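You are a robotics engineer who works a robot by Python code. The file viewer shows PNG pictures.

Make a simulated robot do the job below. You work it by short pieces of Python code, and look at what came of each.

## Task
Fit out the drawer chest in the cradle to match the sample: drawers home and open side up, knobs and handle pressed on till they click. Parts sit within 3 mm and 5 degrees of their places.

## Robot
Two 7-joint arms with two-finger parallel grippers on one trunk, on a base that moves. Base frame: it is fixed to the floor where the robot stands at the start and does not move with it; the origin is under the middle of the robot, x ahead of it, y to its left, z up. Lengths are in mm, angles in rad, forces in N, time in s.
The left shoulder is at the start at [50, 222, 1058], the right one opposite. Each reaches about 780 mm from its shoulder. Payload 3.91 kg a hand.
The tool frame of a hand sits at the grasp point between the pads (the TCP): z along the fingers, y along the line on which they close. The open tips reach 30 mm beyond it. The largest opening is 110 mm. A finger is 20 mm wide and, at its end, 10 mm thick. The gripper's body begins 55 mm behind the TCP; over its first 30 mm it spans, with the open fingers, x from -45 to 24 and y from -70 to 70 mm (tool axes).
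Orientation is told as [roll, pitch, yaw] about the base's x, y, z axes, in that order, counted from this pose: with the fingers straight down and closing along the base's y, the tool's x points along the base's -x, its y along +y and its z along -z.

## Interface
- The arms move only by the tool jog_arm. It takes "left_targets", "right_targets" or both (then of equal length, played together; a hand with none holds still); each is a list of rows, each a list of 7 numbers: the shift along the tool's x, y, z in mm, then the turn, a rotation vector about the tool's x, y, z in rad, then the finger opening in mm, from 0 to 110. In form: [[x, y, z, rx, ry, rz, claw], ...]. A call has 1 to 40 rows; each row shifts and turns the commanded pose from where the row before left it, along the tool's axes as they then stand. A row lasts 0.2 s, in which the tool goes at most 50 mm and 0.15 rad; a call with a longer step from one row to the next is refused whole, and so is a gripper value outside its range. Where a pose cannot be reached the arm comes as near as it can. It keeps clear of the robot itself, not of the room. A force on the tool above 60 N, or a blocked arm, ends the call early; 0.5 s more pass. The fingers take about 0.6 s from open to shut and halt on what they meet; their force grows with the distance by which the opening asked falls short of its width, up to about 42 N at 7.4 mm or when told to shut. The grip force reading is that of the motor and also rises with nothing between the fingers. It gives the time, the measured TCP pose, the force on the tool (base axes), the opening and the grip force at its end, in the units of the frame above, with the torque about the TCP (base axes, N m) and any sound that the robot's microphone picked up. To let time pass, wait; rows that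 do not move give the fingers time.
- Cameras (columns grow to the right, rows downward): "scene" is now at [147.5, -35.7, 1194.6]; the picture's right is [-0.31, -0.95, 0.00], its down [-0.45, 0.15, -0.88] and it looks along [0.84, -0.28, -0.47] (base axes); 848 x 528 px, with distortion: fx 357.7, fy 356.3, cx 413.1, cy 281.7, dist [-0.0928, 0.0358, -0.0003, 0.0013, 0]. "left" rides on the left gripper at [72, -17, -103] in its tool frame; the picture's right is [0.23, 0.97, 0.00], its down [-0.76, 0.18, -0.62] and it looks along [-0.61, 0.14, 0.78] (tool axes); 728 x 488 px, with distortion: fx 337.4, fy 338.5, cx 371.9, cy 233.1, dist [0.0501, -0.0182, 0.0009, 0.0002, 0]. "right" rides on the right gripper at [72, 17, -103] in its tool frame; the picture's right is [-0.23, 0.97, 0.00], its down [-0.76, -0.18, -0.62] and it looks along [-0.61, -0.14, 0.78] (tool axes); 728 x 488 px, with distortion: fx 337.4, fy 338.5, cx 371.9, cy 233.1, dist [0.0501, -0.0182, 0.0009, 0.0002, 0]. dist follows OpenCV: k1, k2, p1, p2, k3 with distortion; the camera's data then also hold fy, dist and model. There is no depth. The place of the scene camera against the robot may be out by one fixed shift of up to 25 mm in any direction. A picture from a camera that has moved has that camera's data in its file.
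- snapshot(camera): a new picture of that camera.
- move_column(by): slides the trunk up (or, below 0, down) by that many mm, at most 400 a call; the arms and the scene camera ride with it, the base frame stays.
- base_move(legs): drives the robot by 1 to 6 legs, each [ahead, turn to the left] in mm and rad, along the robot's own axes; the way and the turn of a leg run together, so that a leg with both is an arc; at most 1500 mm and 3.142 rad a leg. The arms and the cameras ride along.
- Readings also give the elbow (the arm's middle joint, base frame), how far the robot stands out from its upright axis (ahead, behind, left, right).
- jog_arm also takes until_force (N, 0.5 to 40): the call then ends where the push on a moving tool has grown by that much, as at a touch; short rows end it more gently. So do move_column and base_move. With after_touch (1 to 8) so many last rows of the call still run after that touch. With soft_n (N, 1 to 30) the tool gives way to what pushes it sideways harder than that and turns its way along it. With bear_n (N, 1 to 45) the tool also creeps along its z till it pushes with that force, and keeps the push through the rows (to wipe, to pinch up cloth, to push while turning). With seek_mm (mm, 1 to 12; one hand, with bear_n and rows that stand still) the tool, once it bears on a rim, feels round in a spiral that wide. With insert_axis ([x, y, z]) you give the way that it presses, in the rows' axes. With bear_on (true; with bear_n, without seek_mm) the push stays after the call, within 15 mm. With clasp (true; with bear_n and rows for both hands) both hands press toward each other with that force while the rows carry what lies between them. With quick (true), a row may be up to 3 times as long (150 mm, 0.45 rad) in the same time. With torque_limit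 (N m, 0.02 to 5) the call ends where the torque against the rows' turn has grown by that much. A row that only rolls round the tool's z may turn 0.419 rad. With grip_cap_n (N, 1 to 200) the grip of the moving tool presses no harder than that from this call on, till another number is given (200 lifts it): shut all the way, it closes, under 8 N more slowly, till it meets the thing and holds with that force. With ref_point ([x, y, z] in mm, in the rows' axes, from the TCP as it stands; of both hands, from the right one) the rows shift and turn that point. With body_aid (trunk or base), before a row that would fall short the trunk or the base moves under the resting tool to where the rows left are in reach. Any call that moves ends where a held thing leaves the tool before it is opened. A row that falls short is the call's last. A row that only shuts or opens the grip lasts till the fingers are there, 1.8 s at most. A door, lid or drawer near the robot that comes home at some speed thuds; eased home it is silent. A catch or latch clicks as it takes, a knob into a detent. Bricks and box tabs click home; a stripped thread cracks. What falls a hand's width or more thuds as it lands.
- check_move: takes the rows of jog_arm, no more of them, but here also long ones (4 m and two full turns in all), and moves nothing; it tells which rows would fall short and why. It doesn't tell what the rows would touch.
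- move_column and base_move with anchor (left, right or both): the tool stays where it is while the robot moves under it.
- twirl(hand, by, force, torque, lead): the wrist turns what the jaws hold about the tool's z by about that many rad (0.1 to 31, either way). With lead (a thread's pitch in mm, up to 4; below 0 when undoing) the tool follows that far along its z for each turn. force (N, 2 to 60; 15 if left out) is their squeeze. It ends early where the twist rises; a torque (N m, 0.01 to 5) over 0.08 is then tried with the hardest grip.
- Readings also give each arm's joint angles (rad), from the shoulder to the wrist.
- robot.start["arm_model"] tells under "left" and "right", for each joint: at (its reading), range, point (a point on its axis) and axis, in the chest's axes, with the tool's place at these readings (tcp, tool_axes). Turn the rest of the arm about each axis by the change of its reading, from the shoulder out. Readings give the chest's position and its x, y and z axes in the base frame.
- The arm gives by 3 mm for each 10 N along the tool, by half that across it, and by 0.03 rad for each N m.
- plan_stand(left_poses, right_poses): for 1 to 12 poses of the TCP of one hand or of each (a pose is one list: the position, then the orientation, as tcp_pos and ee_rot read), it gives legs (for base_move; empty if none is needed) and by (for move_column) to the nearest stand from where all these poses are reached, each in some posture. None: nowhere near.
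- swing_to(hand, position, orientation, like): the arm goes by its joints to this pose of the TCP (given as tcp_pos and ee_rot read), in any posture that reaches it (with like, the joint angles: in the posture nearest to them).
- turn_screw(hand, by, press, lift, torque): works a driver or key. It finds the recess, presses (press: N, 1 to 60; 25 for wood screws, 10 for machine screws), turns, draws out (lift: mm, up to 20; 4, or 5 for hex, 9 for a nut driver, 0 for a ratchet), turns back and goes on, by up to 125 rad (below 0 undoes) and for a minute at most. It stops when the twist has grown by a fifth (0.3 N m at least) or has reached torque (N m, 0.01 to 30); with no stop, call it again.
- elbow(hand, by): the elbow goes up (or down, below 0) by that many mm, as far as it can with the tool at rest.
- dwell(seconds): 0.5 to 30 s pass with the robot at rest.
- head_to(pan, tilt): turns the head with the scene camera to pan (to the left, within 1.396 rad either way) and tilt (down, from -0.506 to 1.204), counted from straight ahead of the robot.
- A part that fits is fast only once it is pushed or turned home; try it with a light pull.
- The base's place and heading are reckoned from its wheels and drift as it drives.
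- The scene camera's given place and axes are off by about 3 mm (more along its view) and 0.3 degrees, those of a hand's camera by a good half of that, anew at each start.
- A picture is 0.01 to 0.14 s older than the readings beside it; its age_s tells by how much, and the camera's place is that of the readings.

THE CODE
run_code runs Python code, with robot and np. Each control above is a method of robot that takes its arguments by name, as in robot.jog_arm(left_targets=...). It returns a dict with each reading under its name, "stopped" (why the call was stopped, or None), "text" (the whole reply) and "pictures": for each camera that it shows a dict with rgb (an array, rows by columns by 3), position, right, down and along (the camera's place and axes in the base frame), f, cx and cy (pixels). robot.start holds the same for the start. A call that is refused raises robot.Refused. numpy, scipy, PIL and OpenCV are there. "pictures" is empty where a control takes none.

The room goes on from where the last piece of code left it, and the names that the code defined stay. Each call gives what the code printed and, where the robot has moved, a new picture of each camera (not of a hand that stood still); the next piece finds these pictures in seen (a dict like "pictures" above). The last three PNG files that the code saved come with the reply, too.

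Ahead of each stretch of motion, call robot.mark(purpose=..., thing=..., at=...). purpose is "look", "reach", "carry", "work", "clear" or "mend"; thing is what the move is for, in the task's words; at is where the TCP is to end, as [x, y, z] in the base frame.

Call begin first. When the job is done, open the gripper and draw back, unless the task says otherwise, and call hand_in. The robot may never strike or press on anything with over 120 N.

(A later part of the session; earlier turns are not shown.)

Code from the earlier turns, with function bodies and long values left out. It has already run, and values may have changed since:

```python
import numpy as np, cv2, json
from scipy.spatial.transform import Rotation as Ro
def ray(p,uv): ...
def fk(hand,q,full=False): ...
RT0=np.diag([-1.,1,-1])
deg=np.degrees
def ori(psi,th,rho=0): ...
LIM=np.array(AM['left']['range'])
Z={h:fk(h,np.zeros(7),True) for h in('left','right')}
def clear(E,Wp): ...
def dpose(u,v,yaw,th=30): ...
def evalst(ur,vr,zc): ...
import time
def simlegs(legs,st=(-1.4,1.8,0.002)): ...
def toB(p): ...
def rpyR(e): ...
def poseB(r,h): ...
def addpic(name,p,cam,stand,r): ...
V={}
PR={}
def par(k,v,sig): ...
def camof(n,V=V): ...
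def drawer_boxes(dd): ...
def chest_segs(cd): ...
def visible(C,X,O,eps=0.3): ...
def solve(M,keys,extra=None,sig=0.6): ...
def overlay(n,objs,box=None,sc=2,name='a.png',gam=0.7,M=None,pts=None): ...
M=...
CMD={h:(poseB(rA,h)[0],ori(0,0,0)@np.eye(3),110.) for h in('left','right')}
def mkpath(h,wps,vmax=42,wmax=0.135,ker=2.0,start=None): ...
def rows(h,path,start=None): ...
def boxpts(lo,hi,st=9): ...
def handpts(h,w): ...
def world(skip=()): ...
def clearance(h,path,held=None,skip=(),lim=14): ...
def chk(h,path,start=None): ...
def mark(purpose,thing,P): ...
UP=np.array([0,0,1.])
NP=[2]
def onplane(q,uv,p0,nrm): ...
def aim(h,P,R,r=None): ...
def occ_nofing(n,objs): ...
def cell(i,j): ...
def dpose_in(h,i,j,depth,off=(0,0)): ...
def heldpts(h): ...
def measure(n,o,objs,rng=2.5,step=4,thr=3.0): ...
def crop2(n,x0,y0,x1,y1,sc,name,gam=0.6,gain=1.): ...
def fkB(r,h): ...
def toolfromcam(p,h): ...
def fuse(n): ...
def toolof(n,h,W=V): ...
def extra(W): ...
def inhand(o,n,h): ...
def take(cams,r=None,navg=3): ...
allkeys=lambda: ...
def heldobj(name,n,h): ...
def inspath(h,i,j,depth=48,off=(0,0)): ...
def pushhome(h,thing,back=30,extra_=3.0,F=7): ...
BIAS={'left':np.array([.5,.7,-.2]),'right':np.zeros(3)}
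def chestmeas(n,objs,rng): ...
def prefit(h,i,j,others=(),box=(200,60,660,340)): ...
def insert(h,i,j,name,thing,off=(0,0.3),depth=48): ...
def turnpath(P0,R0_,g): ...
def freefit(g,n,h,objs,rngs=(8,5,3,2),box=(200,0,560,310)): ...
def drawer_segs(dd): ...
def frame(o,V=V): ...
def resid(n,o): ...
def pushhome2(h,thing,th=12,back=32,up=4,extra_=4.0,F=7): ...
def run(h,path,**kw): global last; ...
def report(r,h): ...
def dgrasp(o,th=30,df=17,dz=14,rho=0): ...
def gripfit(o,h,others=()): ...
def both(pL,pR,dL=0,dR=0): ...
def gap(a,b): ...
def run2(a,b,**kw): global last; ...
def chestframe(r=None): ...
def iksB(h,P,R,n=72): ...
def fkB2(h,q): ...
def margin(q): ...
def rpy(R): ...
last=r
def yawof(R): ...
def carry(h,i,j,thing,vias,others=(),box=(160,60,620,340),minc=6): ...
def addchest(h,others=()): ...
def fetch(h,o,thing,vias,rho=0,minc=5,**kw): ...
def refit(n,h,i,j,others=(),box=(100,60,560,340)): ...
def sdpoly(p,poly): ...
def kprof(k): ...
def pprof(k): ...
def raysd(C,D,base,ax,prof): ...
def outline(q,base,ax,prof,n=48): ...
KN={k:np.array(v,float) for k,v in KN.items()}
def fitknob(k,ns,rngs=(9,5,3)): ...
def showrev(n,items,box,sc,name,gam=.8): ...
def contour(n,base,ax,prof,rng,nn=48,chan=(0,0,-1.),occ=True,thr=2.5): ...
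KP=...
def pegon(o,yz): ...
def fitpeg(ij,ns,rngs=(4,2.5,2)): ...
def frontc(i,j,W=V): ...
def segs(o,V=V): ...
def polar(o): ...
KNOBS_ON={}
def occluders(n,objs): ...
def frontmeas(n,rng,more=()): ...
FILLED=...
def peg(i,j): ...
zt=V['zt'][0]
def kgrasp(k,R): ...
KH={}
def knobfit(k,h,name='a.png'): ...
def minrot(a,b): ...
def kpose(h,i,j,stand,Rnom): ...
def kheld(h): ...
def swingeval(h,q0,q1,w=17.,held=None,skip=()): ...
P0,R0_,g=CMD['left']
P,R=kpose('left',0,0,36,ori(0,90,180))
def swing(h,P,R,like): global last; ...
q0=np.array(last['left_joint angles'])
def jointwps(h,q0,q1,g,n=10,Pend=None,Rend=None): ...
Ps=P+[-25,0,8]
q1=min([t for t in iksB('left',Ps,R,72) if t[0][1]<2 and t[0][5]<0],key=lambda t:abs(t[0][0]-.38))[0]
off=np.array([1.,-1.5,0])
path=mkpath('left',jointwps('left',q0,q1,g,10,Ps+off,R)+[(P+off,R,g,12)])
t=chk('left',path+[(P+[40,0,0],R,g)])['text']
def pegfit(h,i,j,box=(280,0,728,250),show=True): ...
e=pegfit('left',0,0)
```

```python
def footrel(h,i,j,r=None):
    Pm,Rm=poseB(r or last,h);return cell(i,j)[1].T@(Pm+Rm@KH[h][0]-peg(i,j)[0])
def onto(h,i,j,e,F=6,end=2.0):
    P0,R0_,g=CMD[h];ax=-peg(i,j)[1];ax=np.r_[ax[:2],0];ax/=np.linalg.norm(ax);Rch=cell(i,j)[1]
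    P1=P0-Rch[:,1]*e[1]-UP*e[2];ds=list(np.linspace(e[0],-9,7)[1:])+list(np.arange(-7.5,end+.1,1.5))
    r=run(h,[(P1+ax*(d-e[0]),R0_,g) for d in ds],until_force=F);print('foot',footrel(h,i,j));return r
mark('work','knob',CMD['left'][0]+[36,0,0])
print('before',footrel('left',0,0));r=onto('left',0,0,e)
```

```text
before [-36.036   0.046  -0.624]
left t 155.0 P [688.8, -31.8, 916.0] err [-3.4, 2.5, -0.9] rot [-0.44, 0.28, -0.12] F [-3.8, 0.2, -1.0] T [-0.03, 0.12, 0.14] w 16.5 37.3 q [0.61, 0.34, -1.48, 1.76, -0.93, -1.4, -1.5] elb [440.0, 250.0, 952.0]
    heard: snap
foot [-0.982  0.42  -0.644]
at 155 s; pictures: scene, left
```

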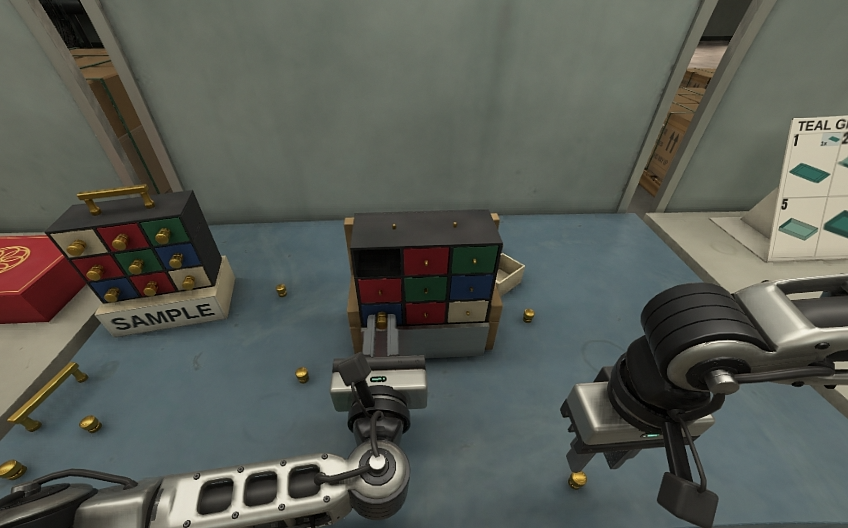

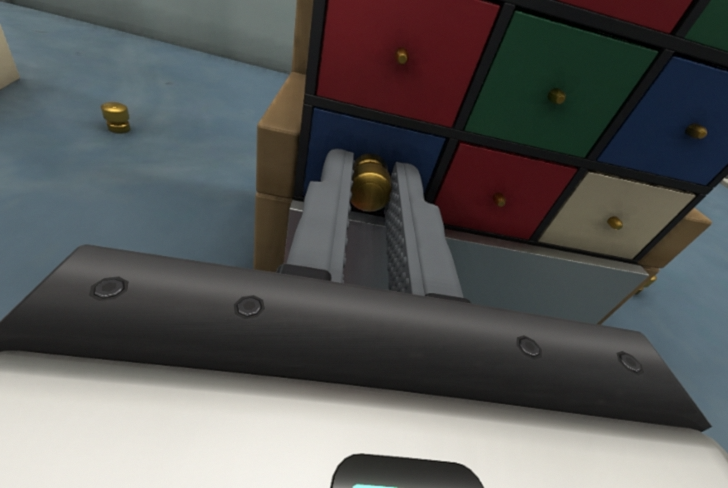

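```python
e=pegfit('left',0,0,box=(290,90,470,240))
crop2('L%d'%NP[0],320,130,430,220,10,'b.png',.6)
```

```text
L35 282 res 0.23964199756036259 n [ 0.206  0.582  0.193 -0.002  0.     0.   ] sd [0.193 0.174 0.206] 
 foot rel. peg root [-0.605  0.302  0.089] axis [ 0.149 -0.007]
at 155 s; pictures: a.png, b.png
```

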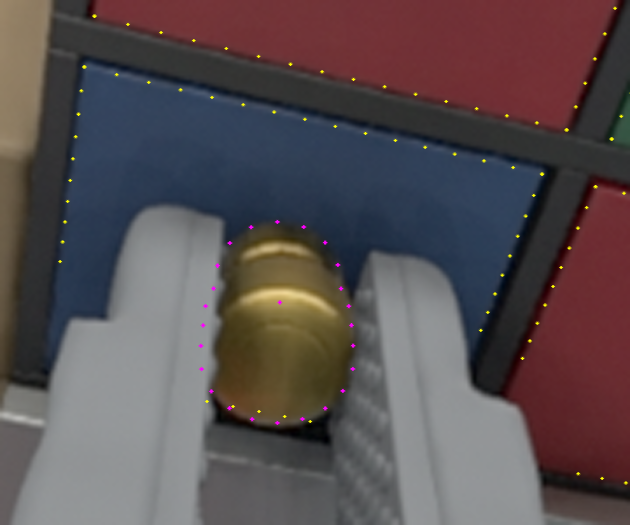

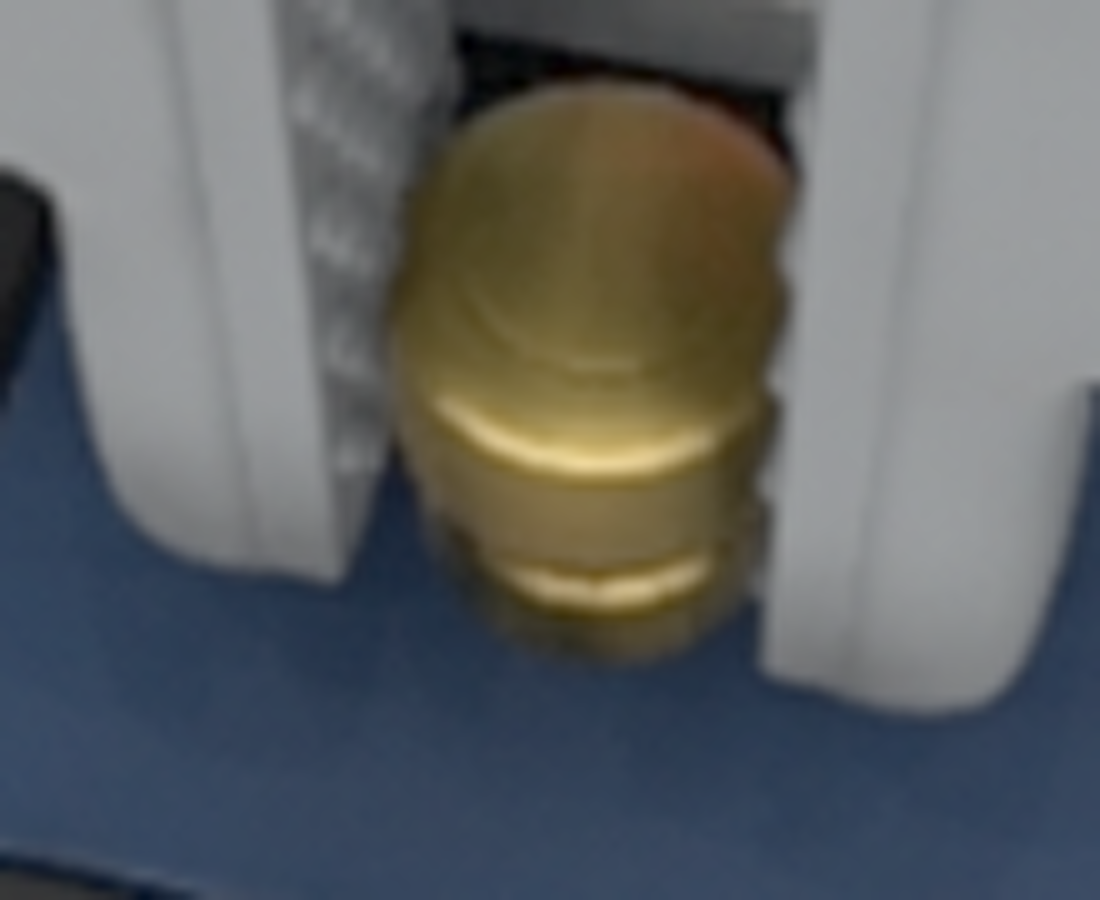

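```python
P0,R0_,g=CMD['left'];ax=np.array([1,-.006,0.])
r=run('left',[(P0+ax*d,R0_,g) for d in(1.5,3,3)]);print(footrel('left',0,0))
r=run('left',[(P0+ax*d,R0_,g) for d in(0,-3,-5,-5)],until_force=18);print(footrel('left',0,0))
n,=take(['left']);crop2(n,280,70,480,240,5,'b.png',.6)
```

```text
left t 155.7 P [689.1, -31.9, 916.0] err [-6.1, 2.4, -0.9] rot [-0.48, 0.32, -0.29] F [-9.9, 1.0, -1.4] T [-0.02, -0.02, 0.09] w 16.5 37.3 q [0.61, 0.34, -1.48, 1.76, -0.93, -1.4, -1.5] elb [440.0, 250.0, 952.0]
[-0.749  0.182 -0.667]
left t 156.7 P [685.9, -33.5, 917.8] err [-1.3, 0.8, 0.9] rot [-0.41, 0.16, -0.12] F [0.2, 0.4, -0.2] T [-0.01, 0.01, -0.04] w 16.5 37.8 q [0.62, 0.34, -1.5, 1.77, -0.93, -1.42, -1.49] elb [444.0, 251.0, 955.0]
[-3.921 -1.326  1.214]
at 157 s; pictures: scene, left, b.png
```

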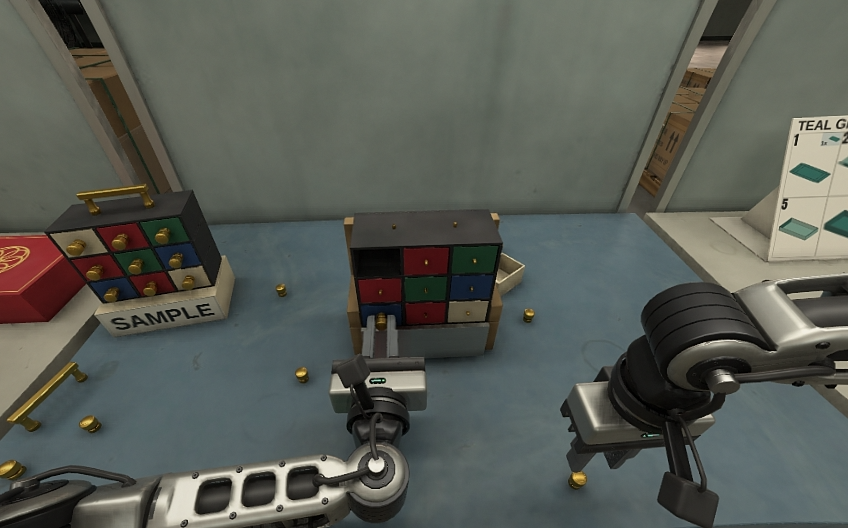

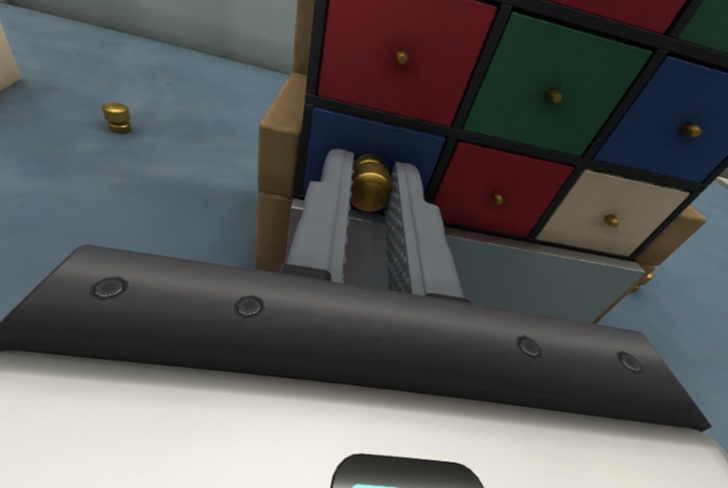

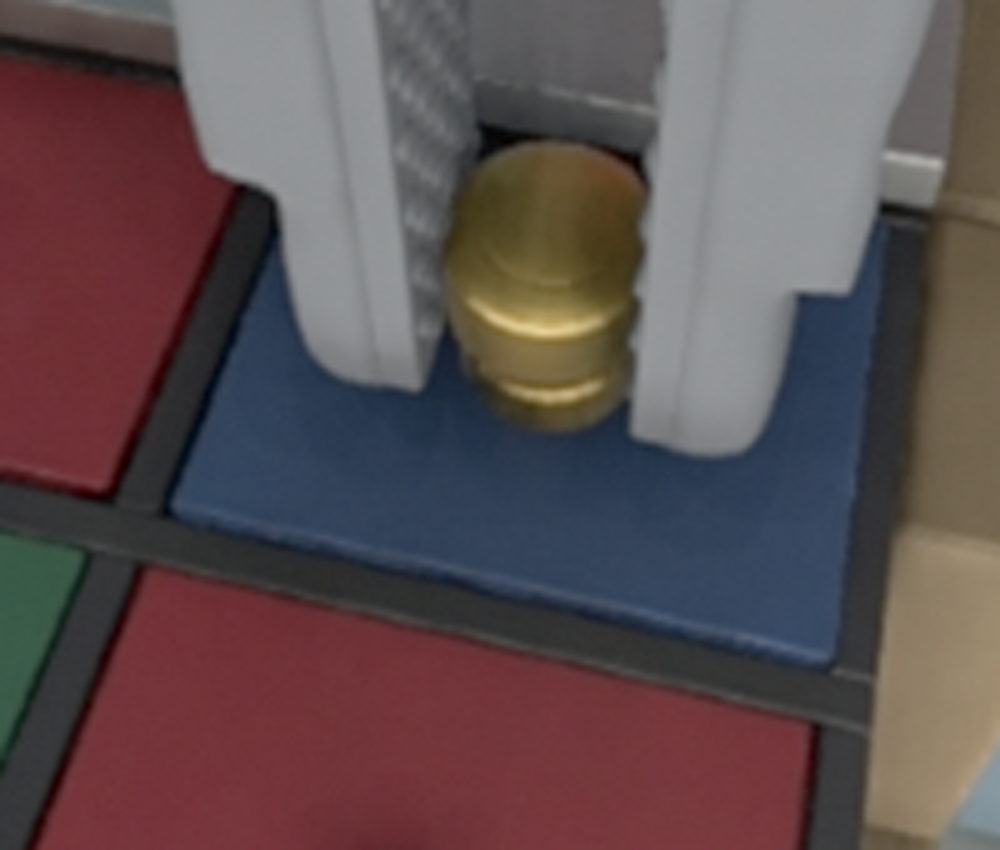

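```python
r=run('left',[(P0+ax*d,R0_,g) for d in(-2,.5,.5)]+[(P0+ax*.5,R0_,32.)]);KNOBS_ON[(0,0)]='k6'
P0,R0_,g=CMD['left']
def simik(h,path,q=None):
    """least-motion following of a path, as a forecast of the joints"""
    q=np.array(q if q is not None else last[h+'_joint angles'],float);o,Ax=chestframe();out=[]
    for P,R,_ in path:
        Pt=Ax.T@(P-o);Rt=Ax.T@R
        for it in range(8):
            Pq,Rq,pts,axs=fk(h,q,True);e=np.r_[(Pt-Pq)/200,Ro.from_matrix(Rt@Rq.T).as_rotvec()]
            if np.abs(e).max()<1e-3:break
            J=np.vstack([np.cross(axs,Pq-pts).T/200,axs.T]);q=q+J.T@np.linalg.solve(J@J.T+1e-4*np.eye(6),e)
        out.append(q.copy())
    return np.array(out)
for k,ij in(('k3',(1,0)),('k7',(1,0))):
  for yw in(0,-30,30,60):
    Rk=ori(yw,0,180);Pk=kgrasp(k,Rk)
    p1=mkpath('left',[(P0+[-32,0,0],R0_,32,25),(Pk+[-10,-10,60],Rk,34),(Pk+[0,0,28],Rk,34,25),(Pk,Rk,32,16)])
    Pp,Rp=kpose('left',*ij,36,ori(0,90,180))
    p2=mkpath('left',[(Pk+[-5,0,45],Rk,8,25),(Pp+[-26,0,4],Rp,8),(Pp,Rp,8,14)],start=p1[-1])
    Q=simik('left',p1+p2);full=(p1+p2)[1::2]+[p2[-1]]
    print(k,yw,len(p1),len(p2),np.round(Q[len(p1)-1],2),np.round(Q[-1],2),round(min(margin(q) for q in Q),2),round(np.abs(np.diff(Q,axis=0)).max(),2),chk('left',full)['text'][:120])
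```

```text
left t 158.0 P [692.4, -31.2, 914.9] err [-0.3, 3.1, -2.0] rot [-0.38, 0.11, -0.18] F [0.5, -0.2, 1.5] T [-0.01, -0.02, -0.01] w 31.3 0.1 q [0.63, 0.34, -1.49, 1.76, -0.92, -1.4, -1.49] elb [448.0, 250.0, 955.0]
k3 0 19 18 [ 0.78  0.46 -0.89  1.59  0.86 -1.78 -2.33] [ 0.66  0.14 -1.63  1.68 -0.91 -1.59 -1.51] 0.1 0.18 every row is in reach
k3 -30 19 18 [ 0.97  0.56 -1.19  1.59  1.07 -1.61 -2.74] [ 0.66  0.14 -1.63  1.68 -0.91 -1.59 -1.51] 0.26 0.21 every row is in reach
k3 30 19 18 [ 0.62  0.3  -0.61  1.59  0.6  -1.93 -1.98] [ 0.65  0.14 -1.63  1.68 -0.92 -1.58 -1.51] -0.06 0.15 every row is in reach
k3 60 20 20 [ 0.51  0.12 -0.38  1.59  0.31 -2.03 -1.67] [ 0.65  0.14 -1.62  1.68 -0.92 -1.58 -1.51] -0.17 0.11 every row is in reach
k7 0 19 19 [ 0.72  1.55 -1.17  1.7   1.49 -1.13 -2.97] [ 0.61  0.15 -1.58  1.68 -0.95 -1.55 -1.54] 0.03 0.29 every row is in reach
k7 -30 19 19 [ 0.87  1.55 -1.32  1.7   1.49 -1.12 -3.49] [ 0.62  0.15 -1.59  1.68 -0.95 -1.55 -1.53] -0.49 0.32 left hand would fall short: row 15, 16, 17, 18, 19, 20 (row 15: joint 1, 2 at its end (1 is at the shoulder); short by 3
k7 30 19 19 [ 0.54  1.54 -0.99  1.7   1.48 -1.13 -2.45] [ 0.61  0.15 -1.58  1.68 -0.96 -1.55 -1.54] 0.04 0.26 every row is in reach
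k7 60 20 20 [ 0.3   1.54 -0.74  1.7   1.47 -1.14 -1.92] [ 0.61  0.15 -1.57  1.68 -0.96 -1.54 -1.54] 0.05 0.24 every row is in reach
at 158 s; pictures: scene, left
```

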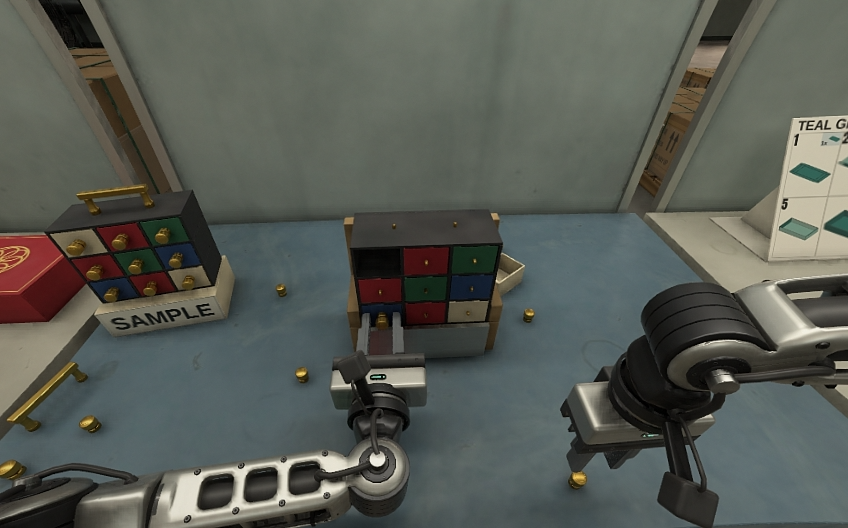

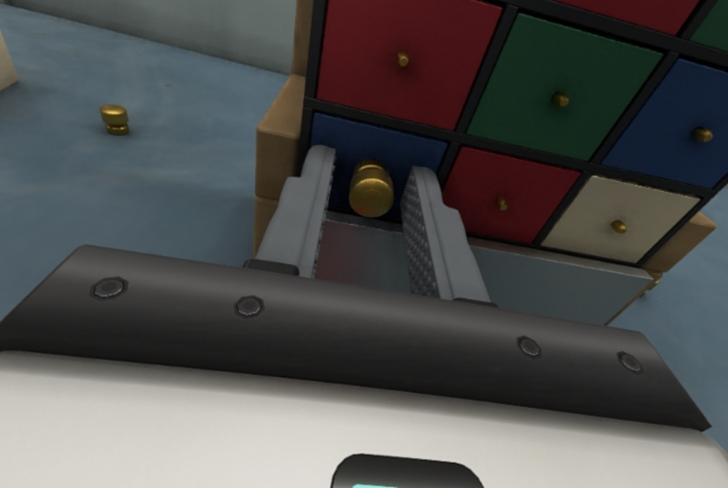

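```python
n,=take(['right'],navg=2);print(KN['k1'],end=' ');fitknob('k1',[n],(6,3));print(KN['k1'],toolof(n,'right')[0]-CMD['right'][0])
BIAS['right']=toolof(n,'right')[0]-CMD['right'][0];BIAS['left']=np.array([-.3,1.8,-1.])
KZ=36.5
def kreach(h,k,Rk,via):
    P0,R0_,g=CMD[h];Pk=kgrasp(k,Rk)-BIAS[h];d=-Rk[:,2]
    return mkpath(h,via(P0,R0_,Pk)+[(Pk+[0,0,28],Rk,34,25),(Pk,Rk,33,16)])+[(Pk,Rk,8.)]
Rk=ori(-12,0,180)
pL=kreach('left','k3',Rk,lambda P0,R0_,Pk:[(P0+[-34,0,0],R0_,32,25),(Pk+[-18,-10,62],Rk,34)])
pR=kreach('right','k1',ori(0,0,0),lambda P0,R0_,Pk:[])
a,b=both(pL,pR,0,len(pL)-len(pR));cl=clearance('left',pL[:-1]);print(cl,clearance('right',pR[:-1]))
t=robot.check_move(left_targets=rows('left',a),right_targets=rows('right',b))['text'];print(t);assert 'every row' in t and all(v[0]>4 for v in cl.values())
mark('reach','knob',pL[-1][0]);r=run2(a,b)
knobfit('k3','left','a.png');knobfit('k1','right','b.png')
```

```text
[ 512.12  -268.064] [ 513.511 -266.763] [ 2.775  1.37  -0.495]
{('fing', 'chest'): (8.9, 0), ('fing', 'k3'): (3.3, 18), ('fing', 'table'): (7.5, 18)} {('fing', 'k1'): (5.1, 4), ('fing', 'table'): (7.0, 4)}
every row is in reach
Traceback (most recent call last):
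  File "code78", line 12, in <module>
    t=robot.check_move(left_targets=rows('left',a),right_targets=rows('right',b))['text'];print(t);assert 'every row' in t and all(v[0]>4 for v in cl.values())
                                                                                                          ^^^^^^^^^^^^^^^^^^^^^^^^^^^^^^^^^^^^^^^^^^^^^^^^^^^^^
AssertionError
at 158 s; pictures: scene
```

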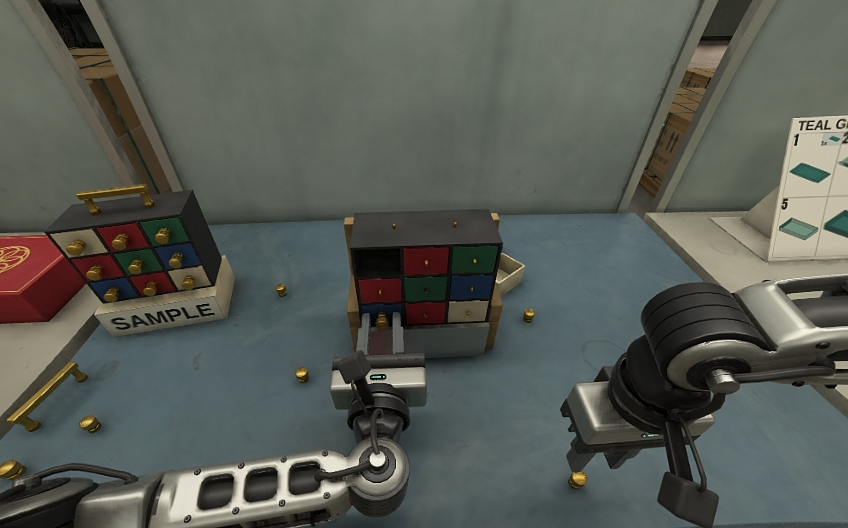

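```python
_world=world
def world(skip=()):
    O=_world(skip)
    for ij in FILLED:
        O['on%d%d'%ij]=[(*frontc(*ij),[-21,-9,-9],[0,9,9])] if ij in KNOBS_ON else [(*frontc(*ij),[-6.5,-2.5,-2.5],[0,2.5,2.5])]
    return {k:v for k,v in O.items() if k not in skip}
cl=clearance('left',pL[:-1],skip=['k3']);print(cl);assert all(v[0]>4 for v in cl.values())
mark('reach','knob',pL[-1][0]);r=run2(a,b)
knobfit('k3','left','a.png');knobfit('k1','right','b.png')
```

```text
{('fing', 'chest'): (8.9, 0), ('fing', 'on00'): (5.0, 0), ('fing', 'table'): (7.5, 18)}
left t 162.7 P [686.0, 92.0, 856.9] err [0.0, 0.5, -1.8] rot [-0.47, 0.28, -0.01] F [-0.7, -0.1, -0.5] T [0.0, 0.03, -0.02] w 16.5 39.7 q [0.89, 0.53, -1.07, 1.58, 1.0, -1.67, -2.47] elb [489.0, 305.0, 1028.0]
right t 162.7 P [512.3, -265.3, 856.1] err [1.5, 2.8, -2.1] rot [0.4, -0.11, 0.0] F [-0.8, -0.5, -0.9] T [-0.01, -0.0, -0.01] w 16.9 37.8 q [1.54, 1.02, -2.14, 2.31, -2.02, 1.14, -1.76] elb [443.0, -519.0, 1173.0]
L38 33 knob foot in hand [ 0.88  -0.065 36.351] axis [-0.002  0.009 -1.   ] res 0.0741808060640102
R39 34 knob foot in hand [-2.282  0.474 35.343] axis [-0.001  0.007 -1.   ] res 0.1621141452250481
at 163 s; pictures: scene, right, left, a.png, b.png
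```

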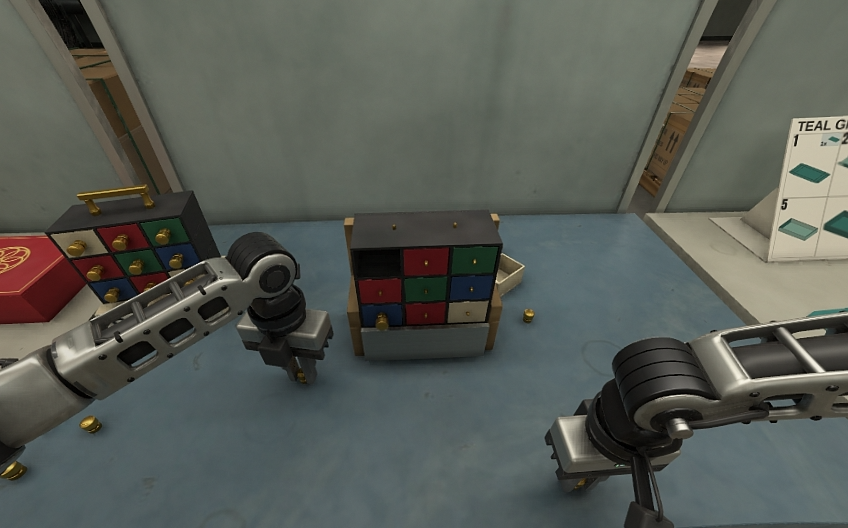

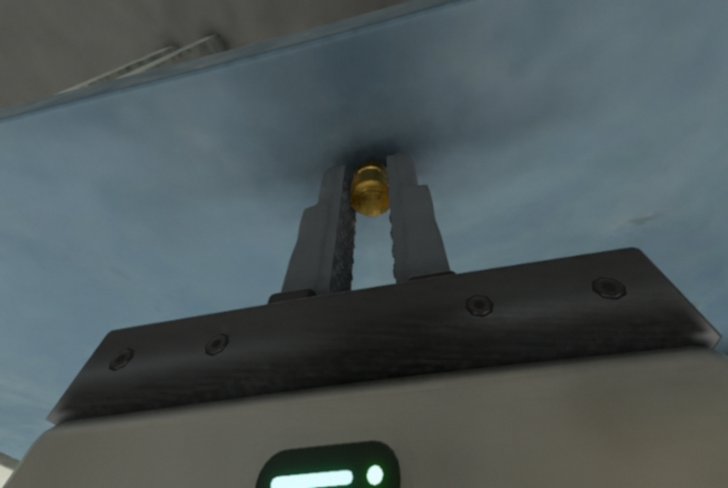

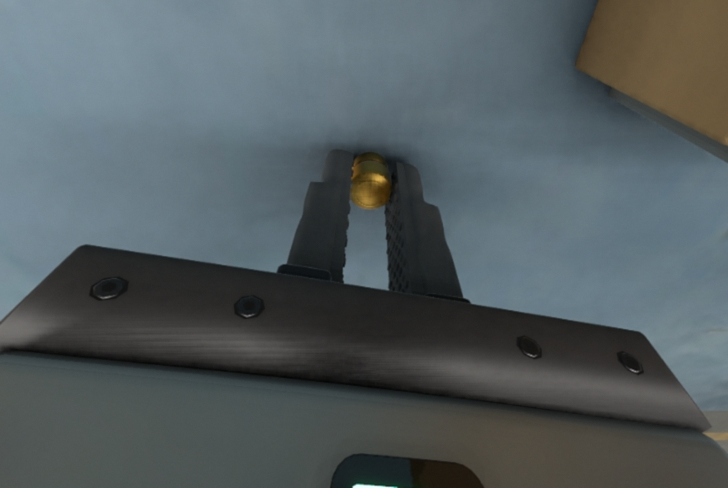

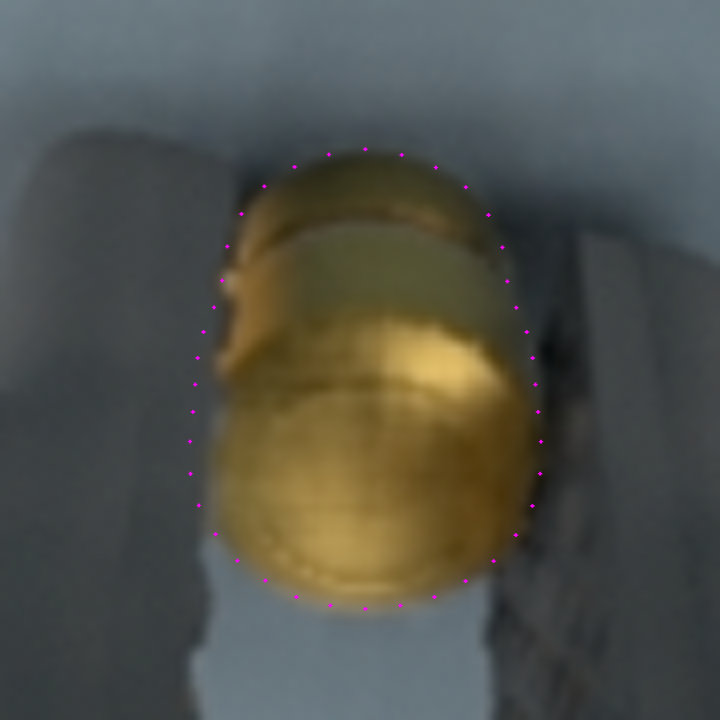

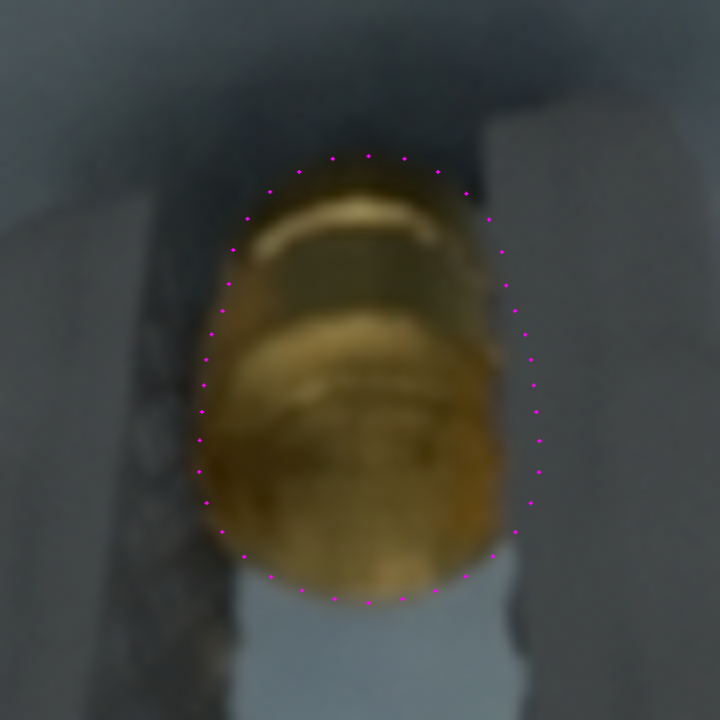

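```python
BIAS['right']=np.array([1.5,1.5,-.8])
P0,R0_,g=CMD['right'];Pl=P0+[8,-8,70];P,R=kpose('right',2,0,36,ori(0,90,180));P=P-BIAS['right']
q0=simik('right',mkpath('right',[(Pl,R0_,g)]))[-1];print(q0)
opts=[]
for q1t in(.1,.3,.5):
    Ps=P+[-25,-5,8]
    q1=min([t for t in iksB('right',Ps,R,72) if t[0][1]<2 and t[0][5]<0],key=lambda t:abs(t[0][0]-q1t))[0]
    F=[fkB2('right',q0+a_*(q1-q0))[:2] for a_ in np.linspace(0,1,11)]
    wp=[(Pl,R0_,g,30)]+[(F[k][0]+[0,0,25*np.sin(np.pi*k/10)],F[k][1],g) for k in range(1,10)]+[(Ps,R,g),(P,R,g,12)]
    path=mkpath('right',wp);Q=simik('right',path);opts.append(path)
    print(np.round(q1,2),len(path),clearance('right',path,kheld('right'),lim=40),np.round(Q[-1],2),chk('right',path+[(P+[40,0,0],R,g)])['text'][:200])
    print(np.round([p[0] for p in path[::3]]).tolist())
```

```text
[ 1.732  1.12  -2.057  2.387 -1.776  1.287 -1.863]
[ 0.1   0.57 -1.07  2.1  -1.19 -1.16 -1.63] 32 {('fing', 'table'): (14.7, 0), ('held', 'table'): (9.3, 0), ('fing', 'other hand'): (39.8, 20), ('held', 'other hand'): (36.1, 19), ('fing', 'on20'): (36.7, 31), ('held', 'chest'): (34.9, 31), ('held', 'on20'): (31.0, 31)} [-0.45 -0.4  -0.16  2.01 -2.6   0.02 -0.97] every row is in reach
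[[512.0, -269.0, 866.0], [516.0, -255.0, 926.0], [504.0, -166.0, 930.0], [497.0, -91.0, 956.0], [505.0, -39.0, 991.0], [529.0, -14.0, 1023.0], [564.0, -16.0, 1038.0], [600.0, -43.0, 1030.0], [625.0, -89.0, 997.0], [628.0, -147.0, 943.0], [649.0, -158.0, 921.0]]
[ 0.27  0.63 -1.25  2.1  -1.13 -1.3  -1.57] 32 {('fing', 'table'): (14.6, 0), ('held', 'table'): (9.2, 0), ('fing', 'other hand'): (45.5, 20), ('held', 'other hand'): (41.7, 19), ('fing', 'on20'): (36.7, 31), ('held', 'chest'): (34.9, 31), ('held', 'on20'): (31.0, 31)} [-0.45 -0.4  -0.16  2.01 -2.66  0.02 -0.91] every row is in reach
[[512.0, -269.0, 866.0], [516.0, -257.0, 926.0], [505.0, -172.0, 930.0], [502.0, -100.0, 954.0], [512.0, -50.0, 987.0], [536.0, -25.0, 1016.0], [570.0, -27.0, 1031.0], [604.0, -52.0, 1023.0], [627.0, -94.0, 992.0], [629.0, -148.0, 942.0], [649.0, -158.0, 921.0]]
[ 0.54  0.67 -1.56  2.1  -1.02 -1.5  -1.46] 32 {('fing', 'table'): (14.6, 0), ('held', 'table'): (9.2, 0), ('fing', 'other hand'): (52.2, 19), ('held', 'other hand'): (48.0, 19), ('fing', 'on20'): (36.7, 31), ('held', 'chest'): (34.9, 31), ('held', 'on20'): (31.0, 31)} [-0.45 -0.4  -0.17  2.01 -2.77  0.02 -0.8 ] every row is in reach
[[512.0, -269.0, 866.0], [516.0, -258.0, 926.0], [507.0, -179.0, 930.0], [506.0, -111.0, 952.0], [518.0, -62.0, 983.0], [543.0, -38.0, 1009.0], [576.0, -38.0, 1022.0], [608.0, -60.0, 1015.0], [629.0, -100.0, 986.0], [629.0, -149.0, 940.0], [649.0, -158.0, 921.0]]
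at 163 s; pictures: scene
```

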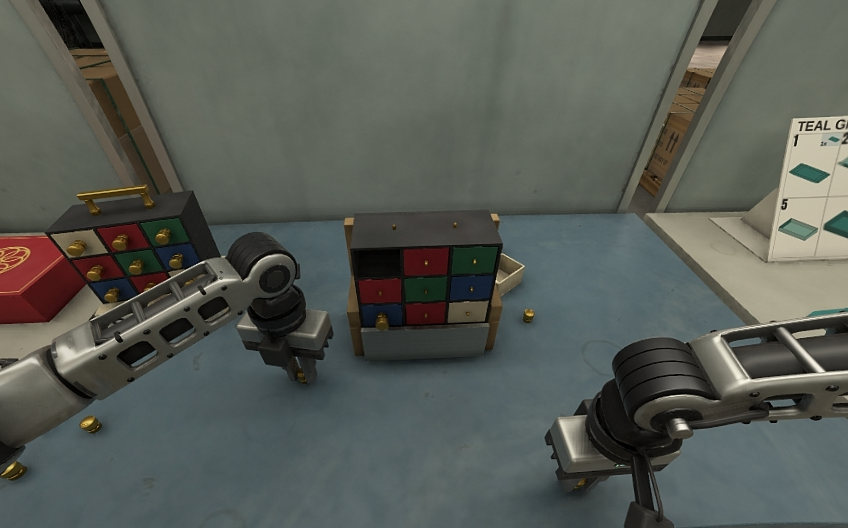

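```python
def fastfk(h):
    _,_,pts,axs=Z[h];axs=np.round(axs);Ks=[np.array([[0,-a[2],a[1]],[a[2],0,-a[0]],[-a[1],a[0],0]]) for a in axs];K2=[K@K for K in Ks];I=np.eye(3);tcp=Z[h][0];dl=np.diff(np.vstack([pts,tcp]),axis=0)
    def f(q):
        R=I;p=pts[0];Pp=[];A=[];sn=np.sin(q);cs=1-np.cos(q)
        for i in range(7):
            Pp.append(p);A.append(R@axs[i]);R=R@(I+sn[i]*Ks[i]+cs[i]*K2[i]);p=p+R@dl[i]
        return p,R@RT0,np.array(Pp),np.array(A)
    return f
FF={h:fastfk(h) for h in('left','right')}
def simik(h,path,q=None):
    q=np.array(q if q is not None else last[h+'_joint angles'],float);o,Ax=chestframe();out=[];I6=1e-4*np.eye(6)
    for P,R,_ in path:
        Pt=Ax.T@(P-o);Rt=Ax.T@R
        for it in range(3):
            Pq,Rq,pts,axs=FF[h](q);E=Rt@Rq.T;e=np.r_[(Pt-Pq)/200,.5*np.array([E[2,1]-E[1,2],E[0,2]-E[2,0],E[1,0]-E[0,1]])]
            if np.abs(e).max()<2e-3:break
            J=np.vstack([np.cross(axs,Pq-pts).T/200,axs.T]);q=q+J.T@np.linalg.solve(J@J.T+I6,e)
        out.append(q.copy())
    return np.array(out)
def linpath(wps):
    out=[]
    for (Pa,Ra),(Pb,Rb) in zip(wps[:-1],wps[1:]):
        rv=Ro.from_matrix(Rb@Ra.T).as_rotvec();n=int(max(np.linalg.norm(Pb-Pa)/42,np.linalg.norm(rv)/.135))+1
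        Rs=Ro.from_rotvec(np.outer(np.arange(1,n+1)/n,rv)).as_matrix();out+=[(Pa+(Pb-Pa)*(k+1)/n,Rs[k]@Ra,0) for k in range(n)]
    return out
KEYP=np.array([[0,0,38],[-45,0,-60],[24,70,-55],[24,-70,-55],[-24,70,-55],[-24,-70,-55],[95,0,-103],[0,0,-190]],float)
def cost(v,h,qs,A,B,want):
    Pv=v[:3]*100;Rv=ori(*(v[3:]*50));pth=linpath([A,(Pv,Rv),B]);Q=simik(h,pth,qs)
    mg=np.minimum(Q-LIM[:,0],LIM[:,1]-Q).min();dq=np.abs(np.diff(Q,axis=0)).max()
    X=np.array([KEYP@R_.T+P_ for P_,R_,_ in pth]);low=(X[...,2].min(1)[1:-1]-zt).min();fwd=X[...,0].max();back=X[...,0].min()
    ln=np.linalg.norm(Pv-A[0])+np.linalg.norm(B[0]-Pv)
    return len(pth)*.3+ln/60+60*max(0,.13-mg)+25*max(0,dq-.24)+.2*max(0,45-low)+.2*max(0,fwd-680)+.2*max(0,405-back)+5*max(0,Q[-1,5]-want)+3*max(0,.3-Q[-1,1]),Q,pth
rs=np.random.RandomState(0);A=(Pl,R0_);B=(P+[-25,-5,8],R);mu=np.array([5.6,-1.5,9.7,1.0,1.0,1.5]);sg=np.array([.5,.7,.4,.8,.5,1.2]);t0=time.time()
for it in range(14):
    X=mu+sg*rs.randn(70,6);c=np.array([cost(x_,'right',q0,A,B,-.8)[0] for x_ in X]);el=X[np.argsort(c)[:10]];mu=el.mean(0);sg=.35*sg+.65*el.std(0)+.005
c,Q,pth=cost(mu,'right',q0,A,B,-.8);print(time.time()-t0,c,mu[:3]*100,mu[3:]*50,len(pth));print(np.round(Q[::3],2),np.round(Q[-1],2))
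```

```text
13.209566354751587 10.246247434056906 [ 612.096 -159.583  929.591] [ 67.714  64.241 145.389] 25
[[ 1.72  1.14 -2.03  2.34 -1.71  1.22 -1.85]
 [ 1.64  1.18 -1.98  2.23 -1.52  0.99 -1.79]
 [ 1.54  1.2  -1.94  2.16 -1.35  0.73 -1.73]
 [ 1.41  1.19 -1.91  2.12 -1.17  0.43 -1.69]
 [ 1.17  1.15 -1.78  2.1  -0.93  0.13 -1.75]
 [ 0.78  1.15 -1.52  2.17 -0.95 -0.23 -1.73]
 [ 0.57  1.05 -1.45  2.2  -1.02 -0.65 -1.63]
 [ 0.43  0.87 -1.4   2.17 -1.06 -1.03 -1.58]
 [ 0.34  0.65 -1.33  2.1  -1.1  -1.35 -1.54]] [ 0.34  0.65 -1.33  2.1  -1.1  -1.35 -1.54]
at 163 s; pictures: none, as the robot has not moved
```

```python
path=mkpath('right',[(Pl,R0_,g,30),(mu[:3]*100+[0,0,8],ori(*(mu[3:]*50)),g),(B[0],R,g),(P,R,g,12)])
Q=simik('right',path);cl=clearance('right',path,kheld('right'),lim=40);t=chk('right',path+[(P+[40,0,0],R,g)])['text'];print(len(path),np.round(Q[-1],2),cl,t)
assert 'every row' in t and Q[-1,5]<-.8 and all(v[0]>15 or v[1]==0 for v in cl.values())
mark('carry','knob',P+[36,0,0]);r=run('right',path);e=pegfit('right',2,0,box=(100,0,548,250))
```

```text
31 [ 0.5   0.63 -1.45  2.01 -1.02 -1.4  -1.46] {('fing', 'table'): (14.6, 0), ('held', 'table'): (9.2, 0), ('fing', 'on20'): (36.7, 30), ('held', 'chest'): (34.9, 30), ('held', 'on20'): (31.0, 30)} every row is in reach
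right t 169.2 P [652.6, -156.0, 920.2] err [0.4, 1.3, 0.6] rot [0.1, -0.27, 0.31] F [-0.4, -0.7, -1.4] T [0.01, 0.04, 0.04] w 16.9 37.3 q [0.44, 0.62, -1.39, 2.0, -1.05, -1.35, -1.48] elb [388.0, -432.0, 960.0]
R40 277 res 0.308545250051136 n [ 0.487  1.058  0.554 -0.    -0.001 -0.   ] sd [0.234 0.24  0.261] 
 foot rel. peg root [-35.954   1.536   2.2  ] axis [-0.281 -0.667]
at 169 s; pictures: scene, right, a.png
```

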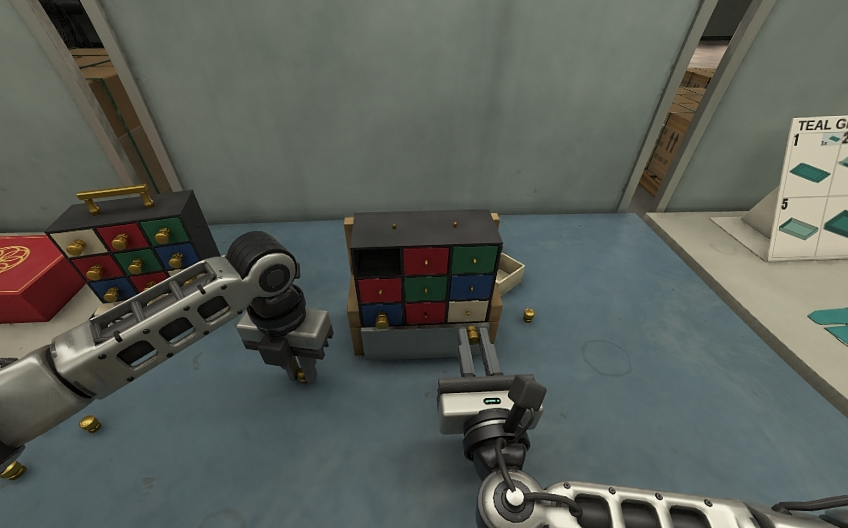

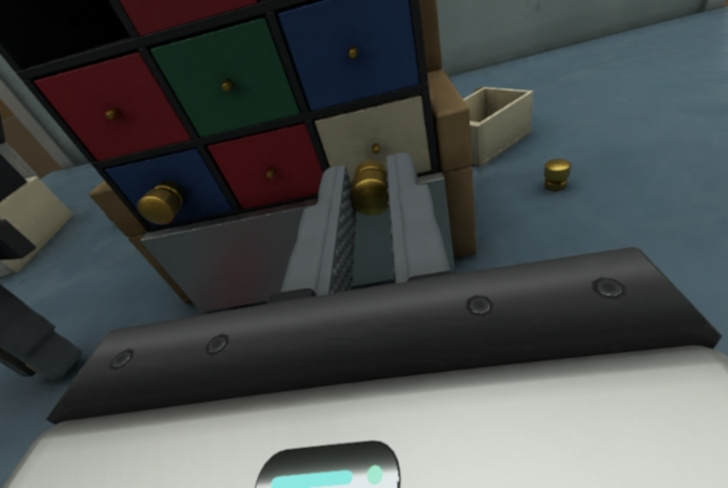

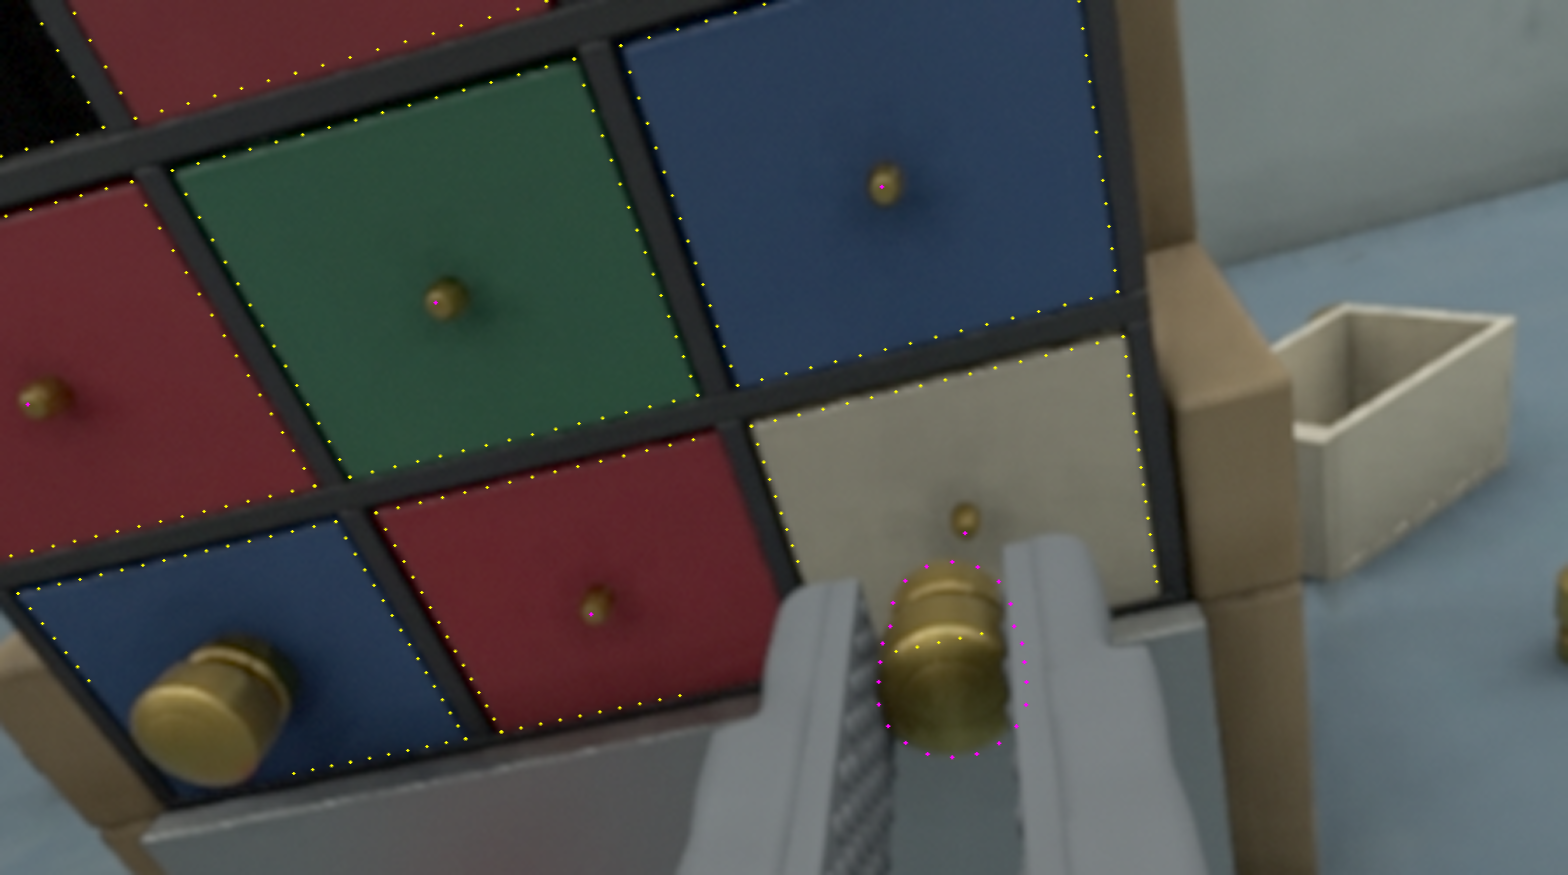

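```python
def press(h,i,j,e,name):
    mark('work','knob',CMD[h][0]+[36,0,0]);r=onto(h,i,j,e,F=14,end=3.5)
    ok='snap' in r['text'] and footrel(h,i,j)[0]>-2.2
    if ok:
        P0,R0_,g=CMD[h];mark('clear','knob',P0+[-34,0,0]);r=run(h,[(P0-[1.5,0,0],R0_,32.)]);KNOBS_ON[(i,j)]=name
    return ok
print(press('right',2,0,e-[0,.2,.5],'k1'))
```

```text
right t 172.2 P [689.3, -158.3, 916.6] err [-1.8, 0.6, -1.3] rot [0.06, -0.16, 0.25] F [-6.0, -1.1, 0.7] T [-0.03, -0.02, -0.07] w 16.9 37.8 q [0.5, 0.59, -1.34, 1.91, -0.99, -1.27, -1.46] elb [404.0, -423.0, 965.0]
    heard: snap
foot [-0.388 -2.113 -2.13 ]
right t 173.0 P [689.7, -158.0, 916.4] err [0.1, 0.9, -1.5] rot [0.09, -0.21, 0.25] F [0.0, 0.5, -0.8] T [0.01, -0.01, 0.0] w 31.6 0.0 q [0.5, 0.59, -1.34, 1.91, -0.99, -1.27, -1.46] elb [404.0, -423.0, 965.0]
True
at 173 s; pictures: scene, right
```

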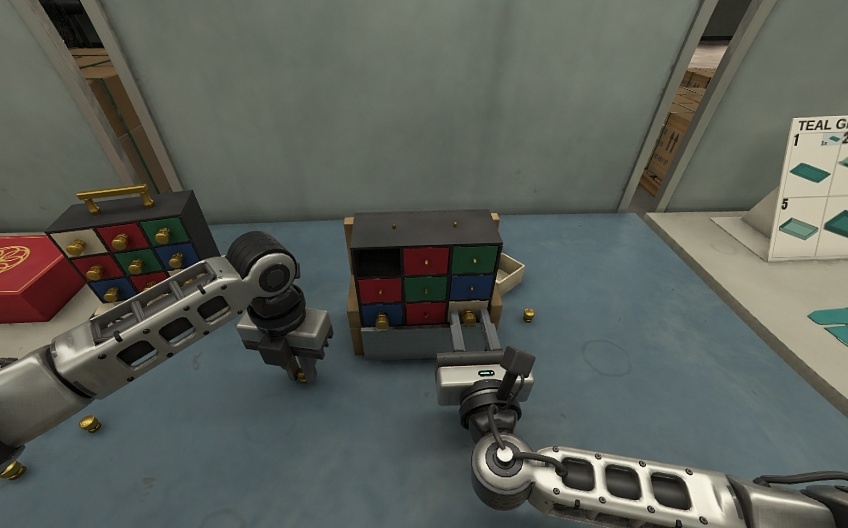

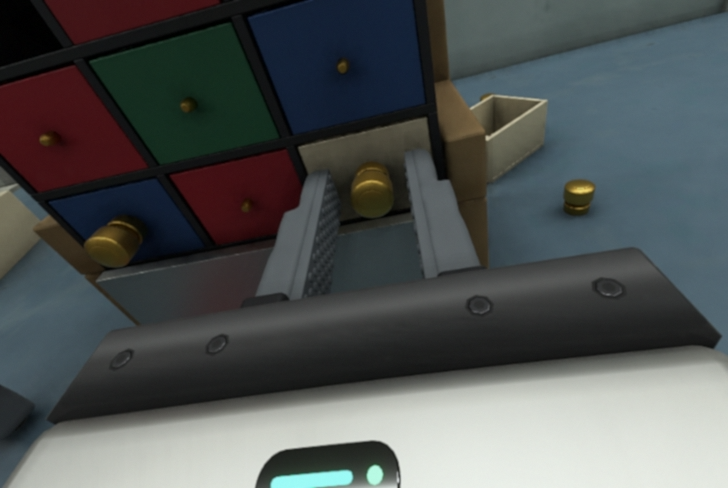

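```python
def getknob(h,k,yw,via=None,th=0,minc=4.5,name='b.png'):
    Rk=ori(yw,th,180)
    pth=kreach(h,k,Rk,via or (lambda P0,R0_,Pk:[(P0+[-34,0,0],R0_,32,25),(Pk+[-18,0,62],Rk,34)]))
    Q=simik(h,pth);cl=clearance(h,pth[:-1],skip=[k]);t=chk(h,pth)['text'];print(len(pth),np.round(Q[-1],2),round(min(margin(q) for q in Q),2),cl,t)
    assert 'every row' in t and all(v[0]>minc or v[1]==0 for v in cl.values())
    mark('reach','knob',pth[-1][0]);r=run(h,pth);assert 15<r[h+'_grip_width']<19;return knobfit(k,h,name)
def bring(h,i,j,via=None,box=None,Rn=None,minc=10):
    P0,R0_,g=CMD[h];P,R=kpose(h,i,j,36,ori(0,90,180) if Rn is None else Rn);P=P-BIAS[h]
    wp=(via or (lambda P0,R0_,g,P,R:[(P0+[-5,0,45],R0_,g,25)]))(P0,R0_,g,P,R)
    pth=mkpath(h,wp+[(P+[-28,0,2],R,g),(P,R,g,12)])
    Q=simik(h,pth);cl=clearance(h,pth,kheld(h),lim=20);t=chk(h,pth+[(P+[40,0,0],R,g)])['text'];print(len(pth),np.round(Q[-1],2),round(min(margin(q) for q in Q),2),cl,t)
    assert 'every row' in t and all(v[0]>minc or v[1]==0 for v in cl.values())
    mark('carry','knob',P+[36,0,0]);r=run(h,pth)
    return pegfit(h,i,j,box=box or (150,0,600,250))
BIAS['right']=np.array([1.,1.5,-1.2]);KN['k2']=KN['k2']+[0.5,1]
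getknob('right','k2',0,lambda P0,R0_,Pk:[(P0+[-36,0,0],R0_,32,25),(np.array([690,-290,925.]),ori(0,50,180),34),(Pk+[-10,-4,55],ori(0,0,180),34)])
BIAS['left']=np.array([-.5,1.2,-.8])
e=bring('left',1,0)
```

```text
19 [ 1.13  0.49 -1.19  1.01  1.16 -1.5  -2.68] 0.29 {('fing', 'chest'): (11.3, 0), ('fing', 'on20'): (4.6, 0), ('fing', 'creamB'): (0.0, 15), ('body', 'chest'): (12.6, 16), ('fing', 'table'): (7.7, 17)} every row is in reach
Traceback (most recent call last):
  File "code84", line 17, in <module>
    getknob('right','k2',0,lambda P0,R0_,Pk:[(P0+[-36,0,0],R0_,32,25),(np.array([690,-290,925.]),ori(0,50,180),34),(Pk+[-10,-4,55],ori(0,0,180),34)])
    ~~~~~~~^^^^^^^^^^^^^^^^^^^^^^^^^^^^^^^^^^^^^^^^^^^^^^^^^^^^^^^^^^^^^^^^^^^^^^^^^^^^^^^^^^^^^^^^^^^^^^^^^^^^^^^^^^^^^^^^^^^^^^^^^^^^^^^^^^^^^^^^^^
  File "code84", line 6, in getknob
    assert 'every row' in t and all(v[0]>minc or v[1]==0 for v in cl.values())
           ^^^^^^^^^^^^^^^^^^^^^^^^^^^^^^^^^^^^^^^^^^^^^^^^^^^^^^^^^^^^^^^^^^^
AssertionError
at 173 s; pictures: scene
```

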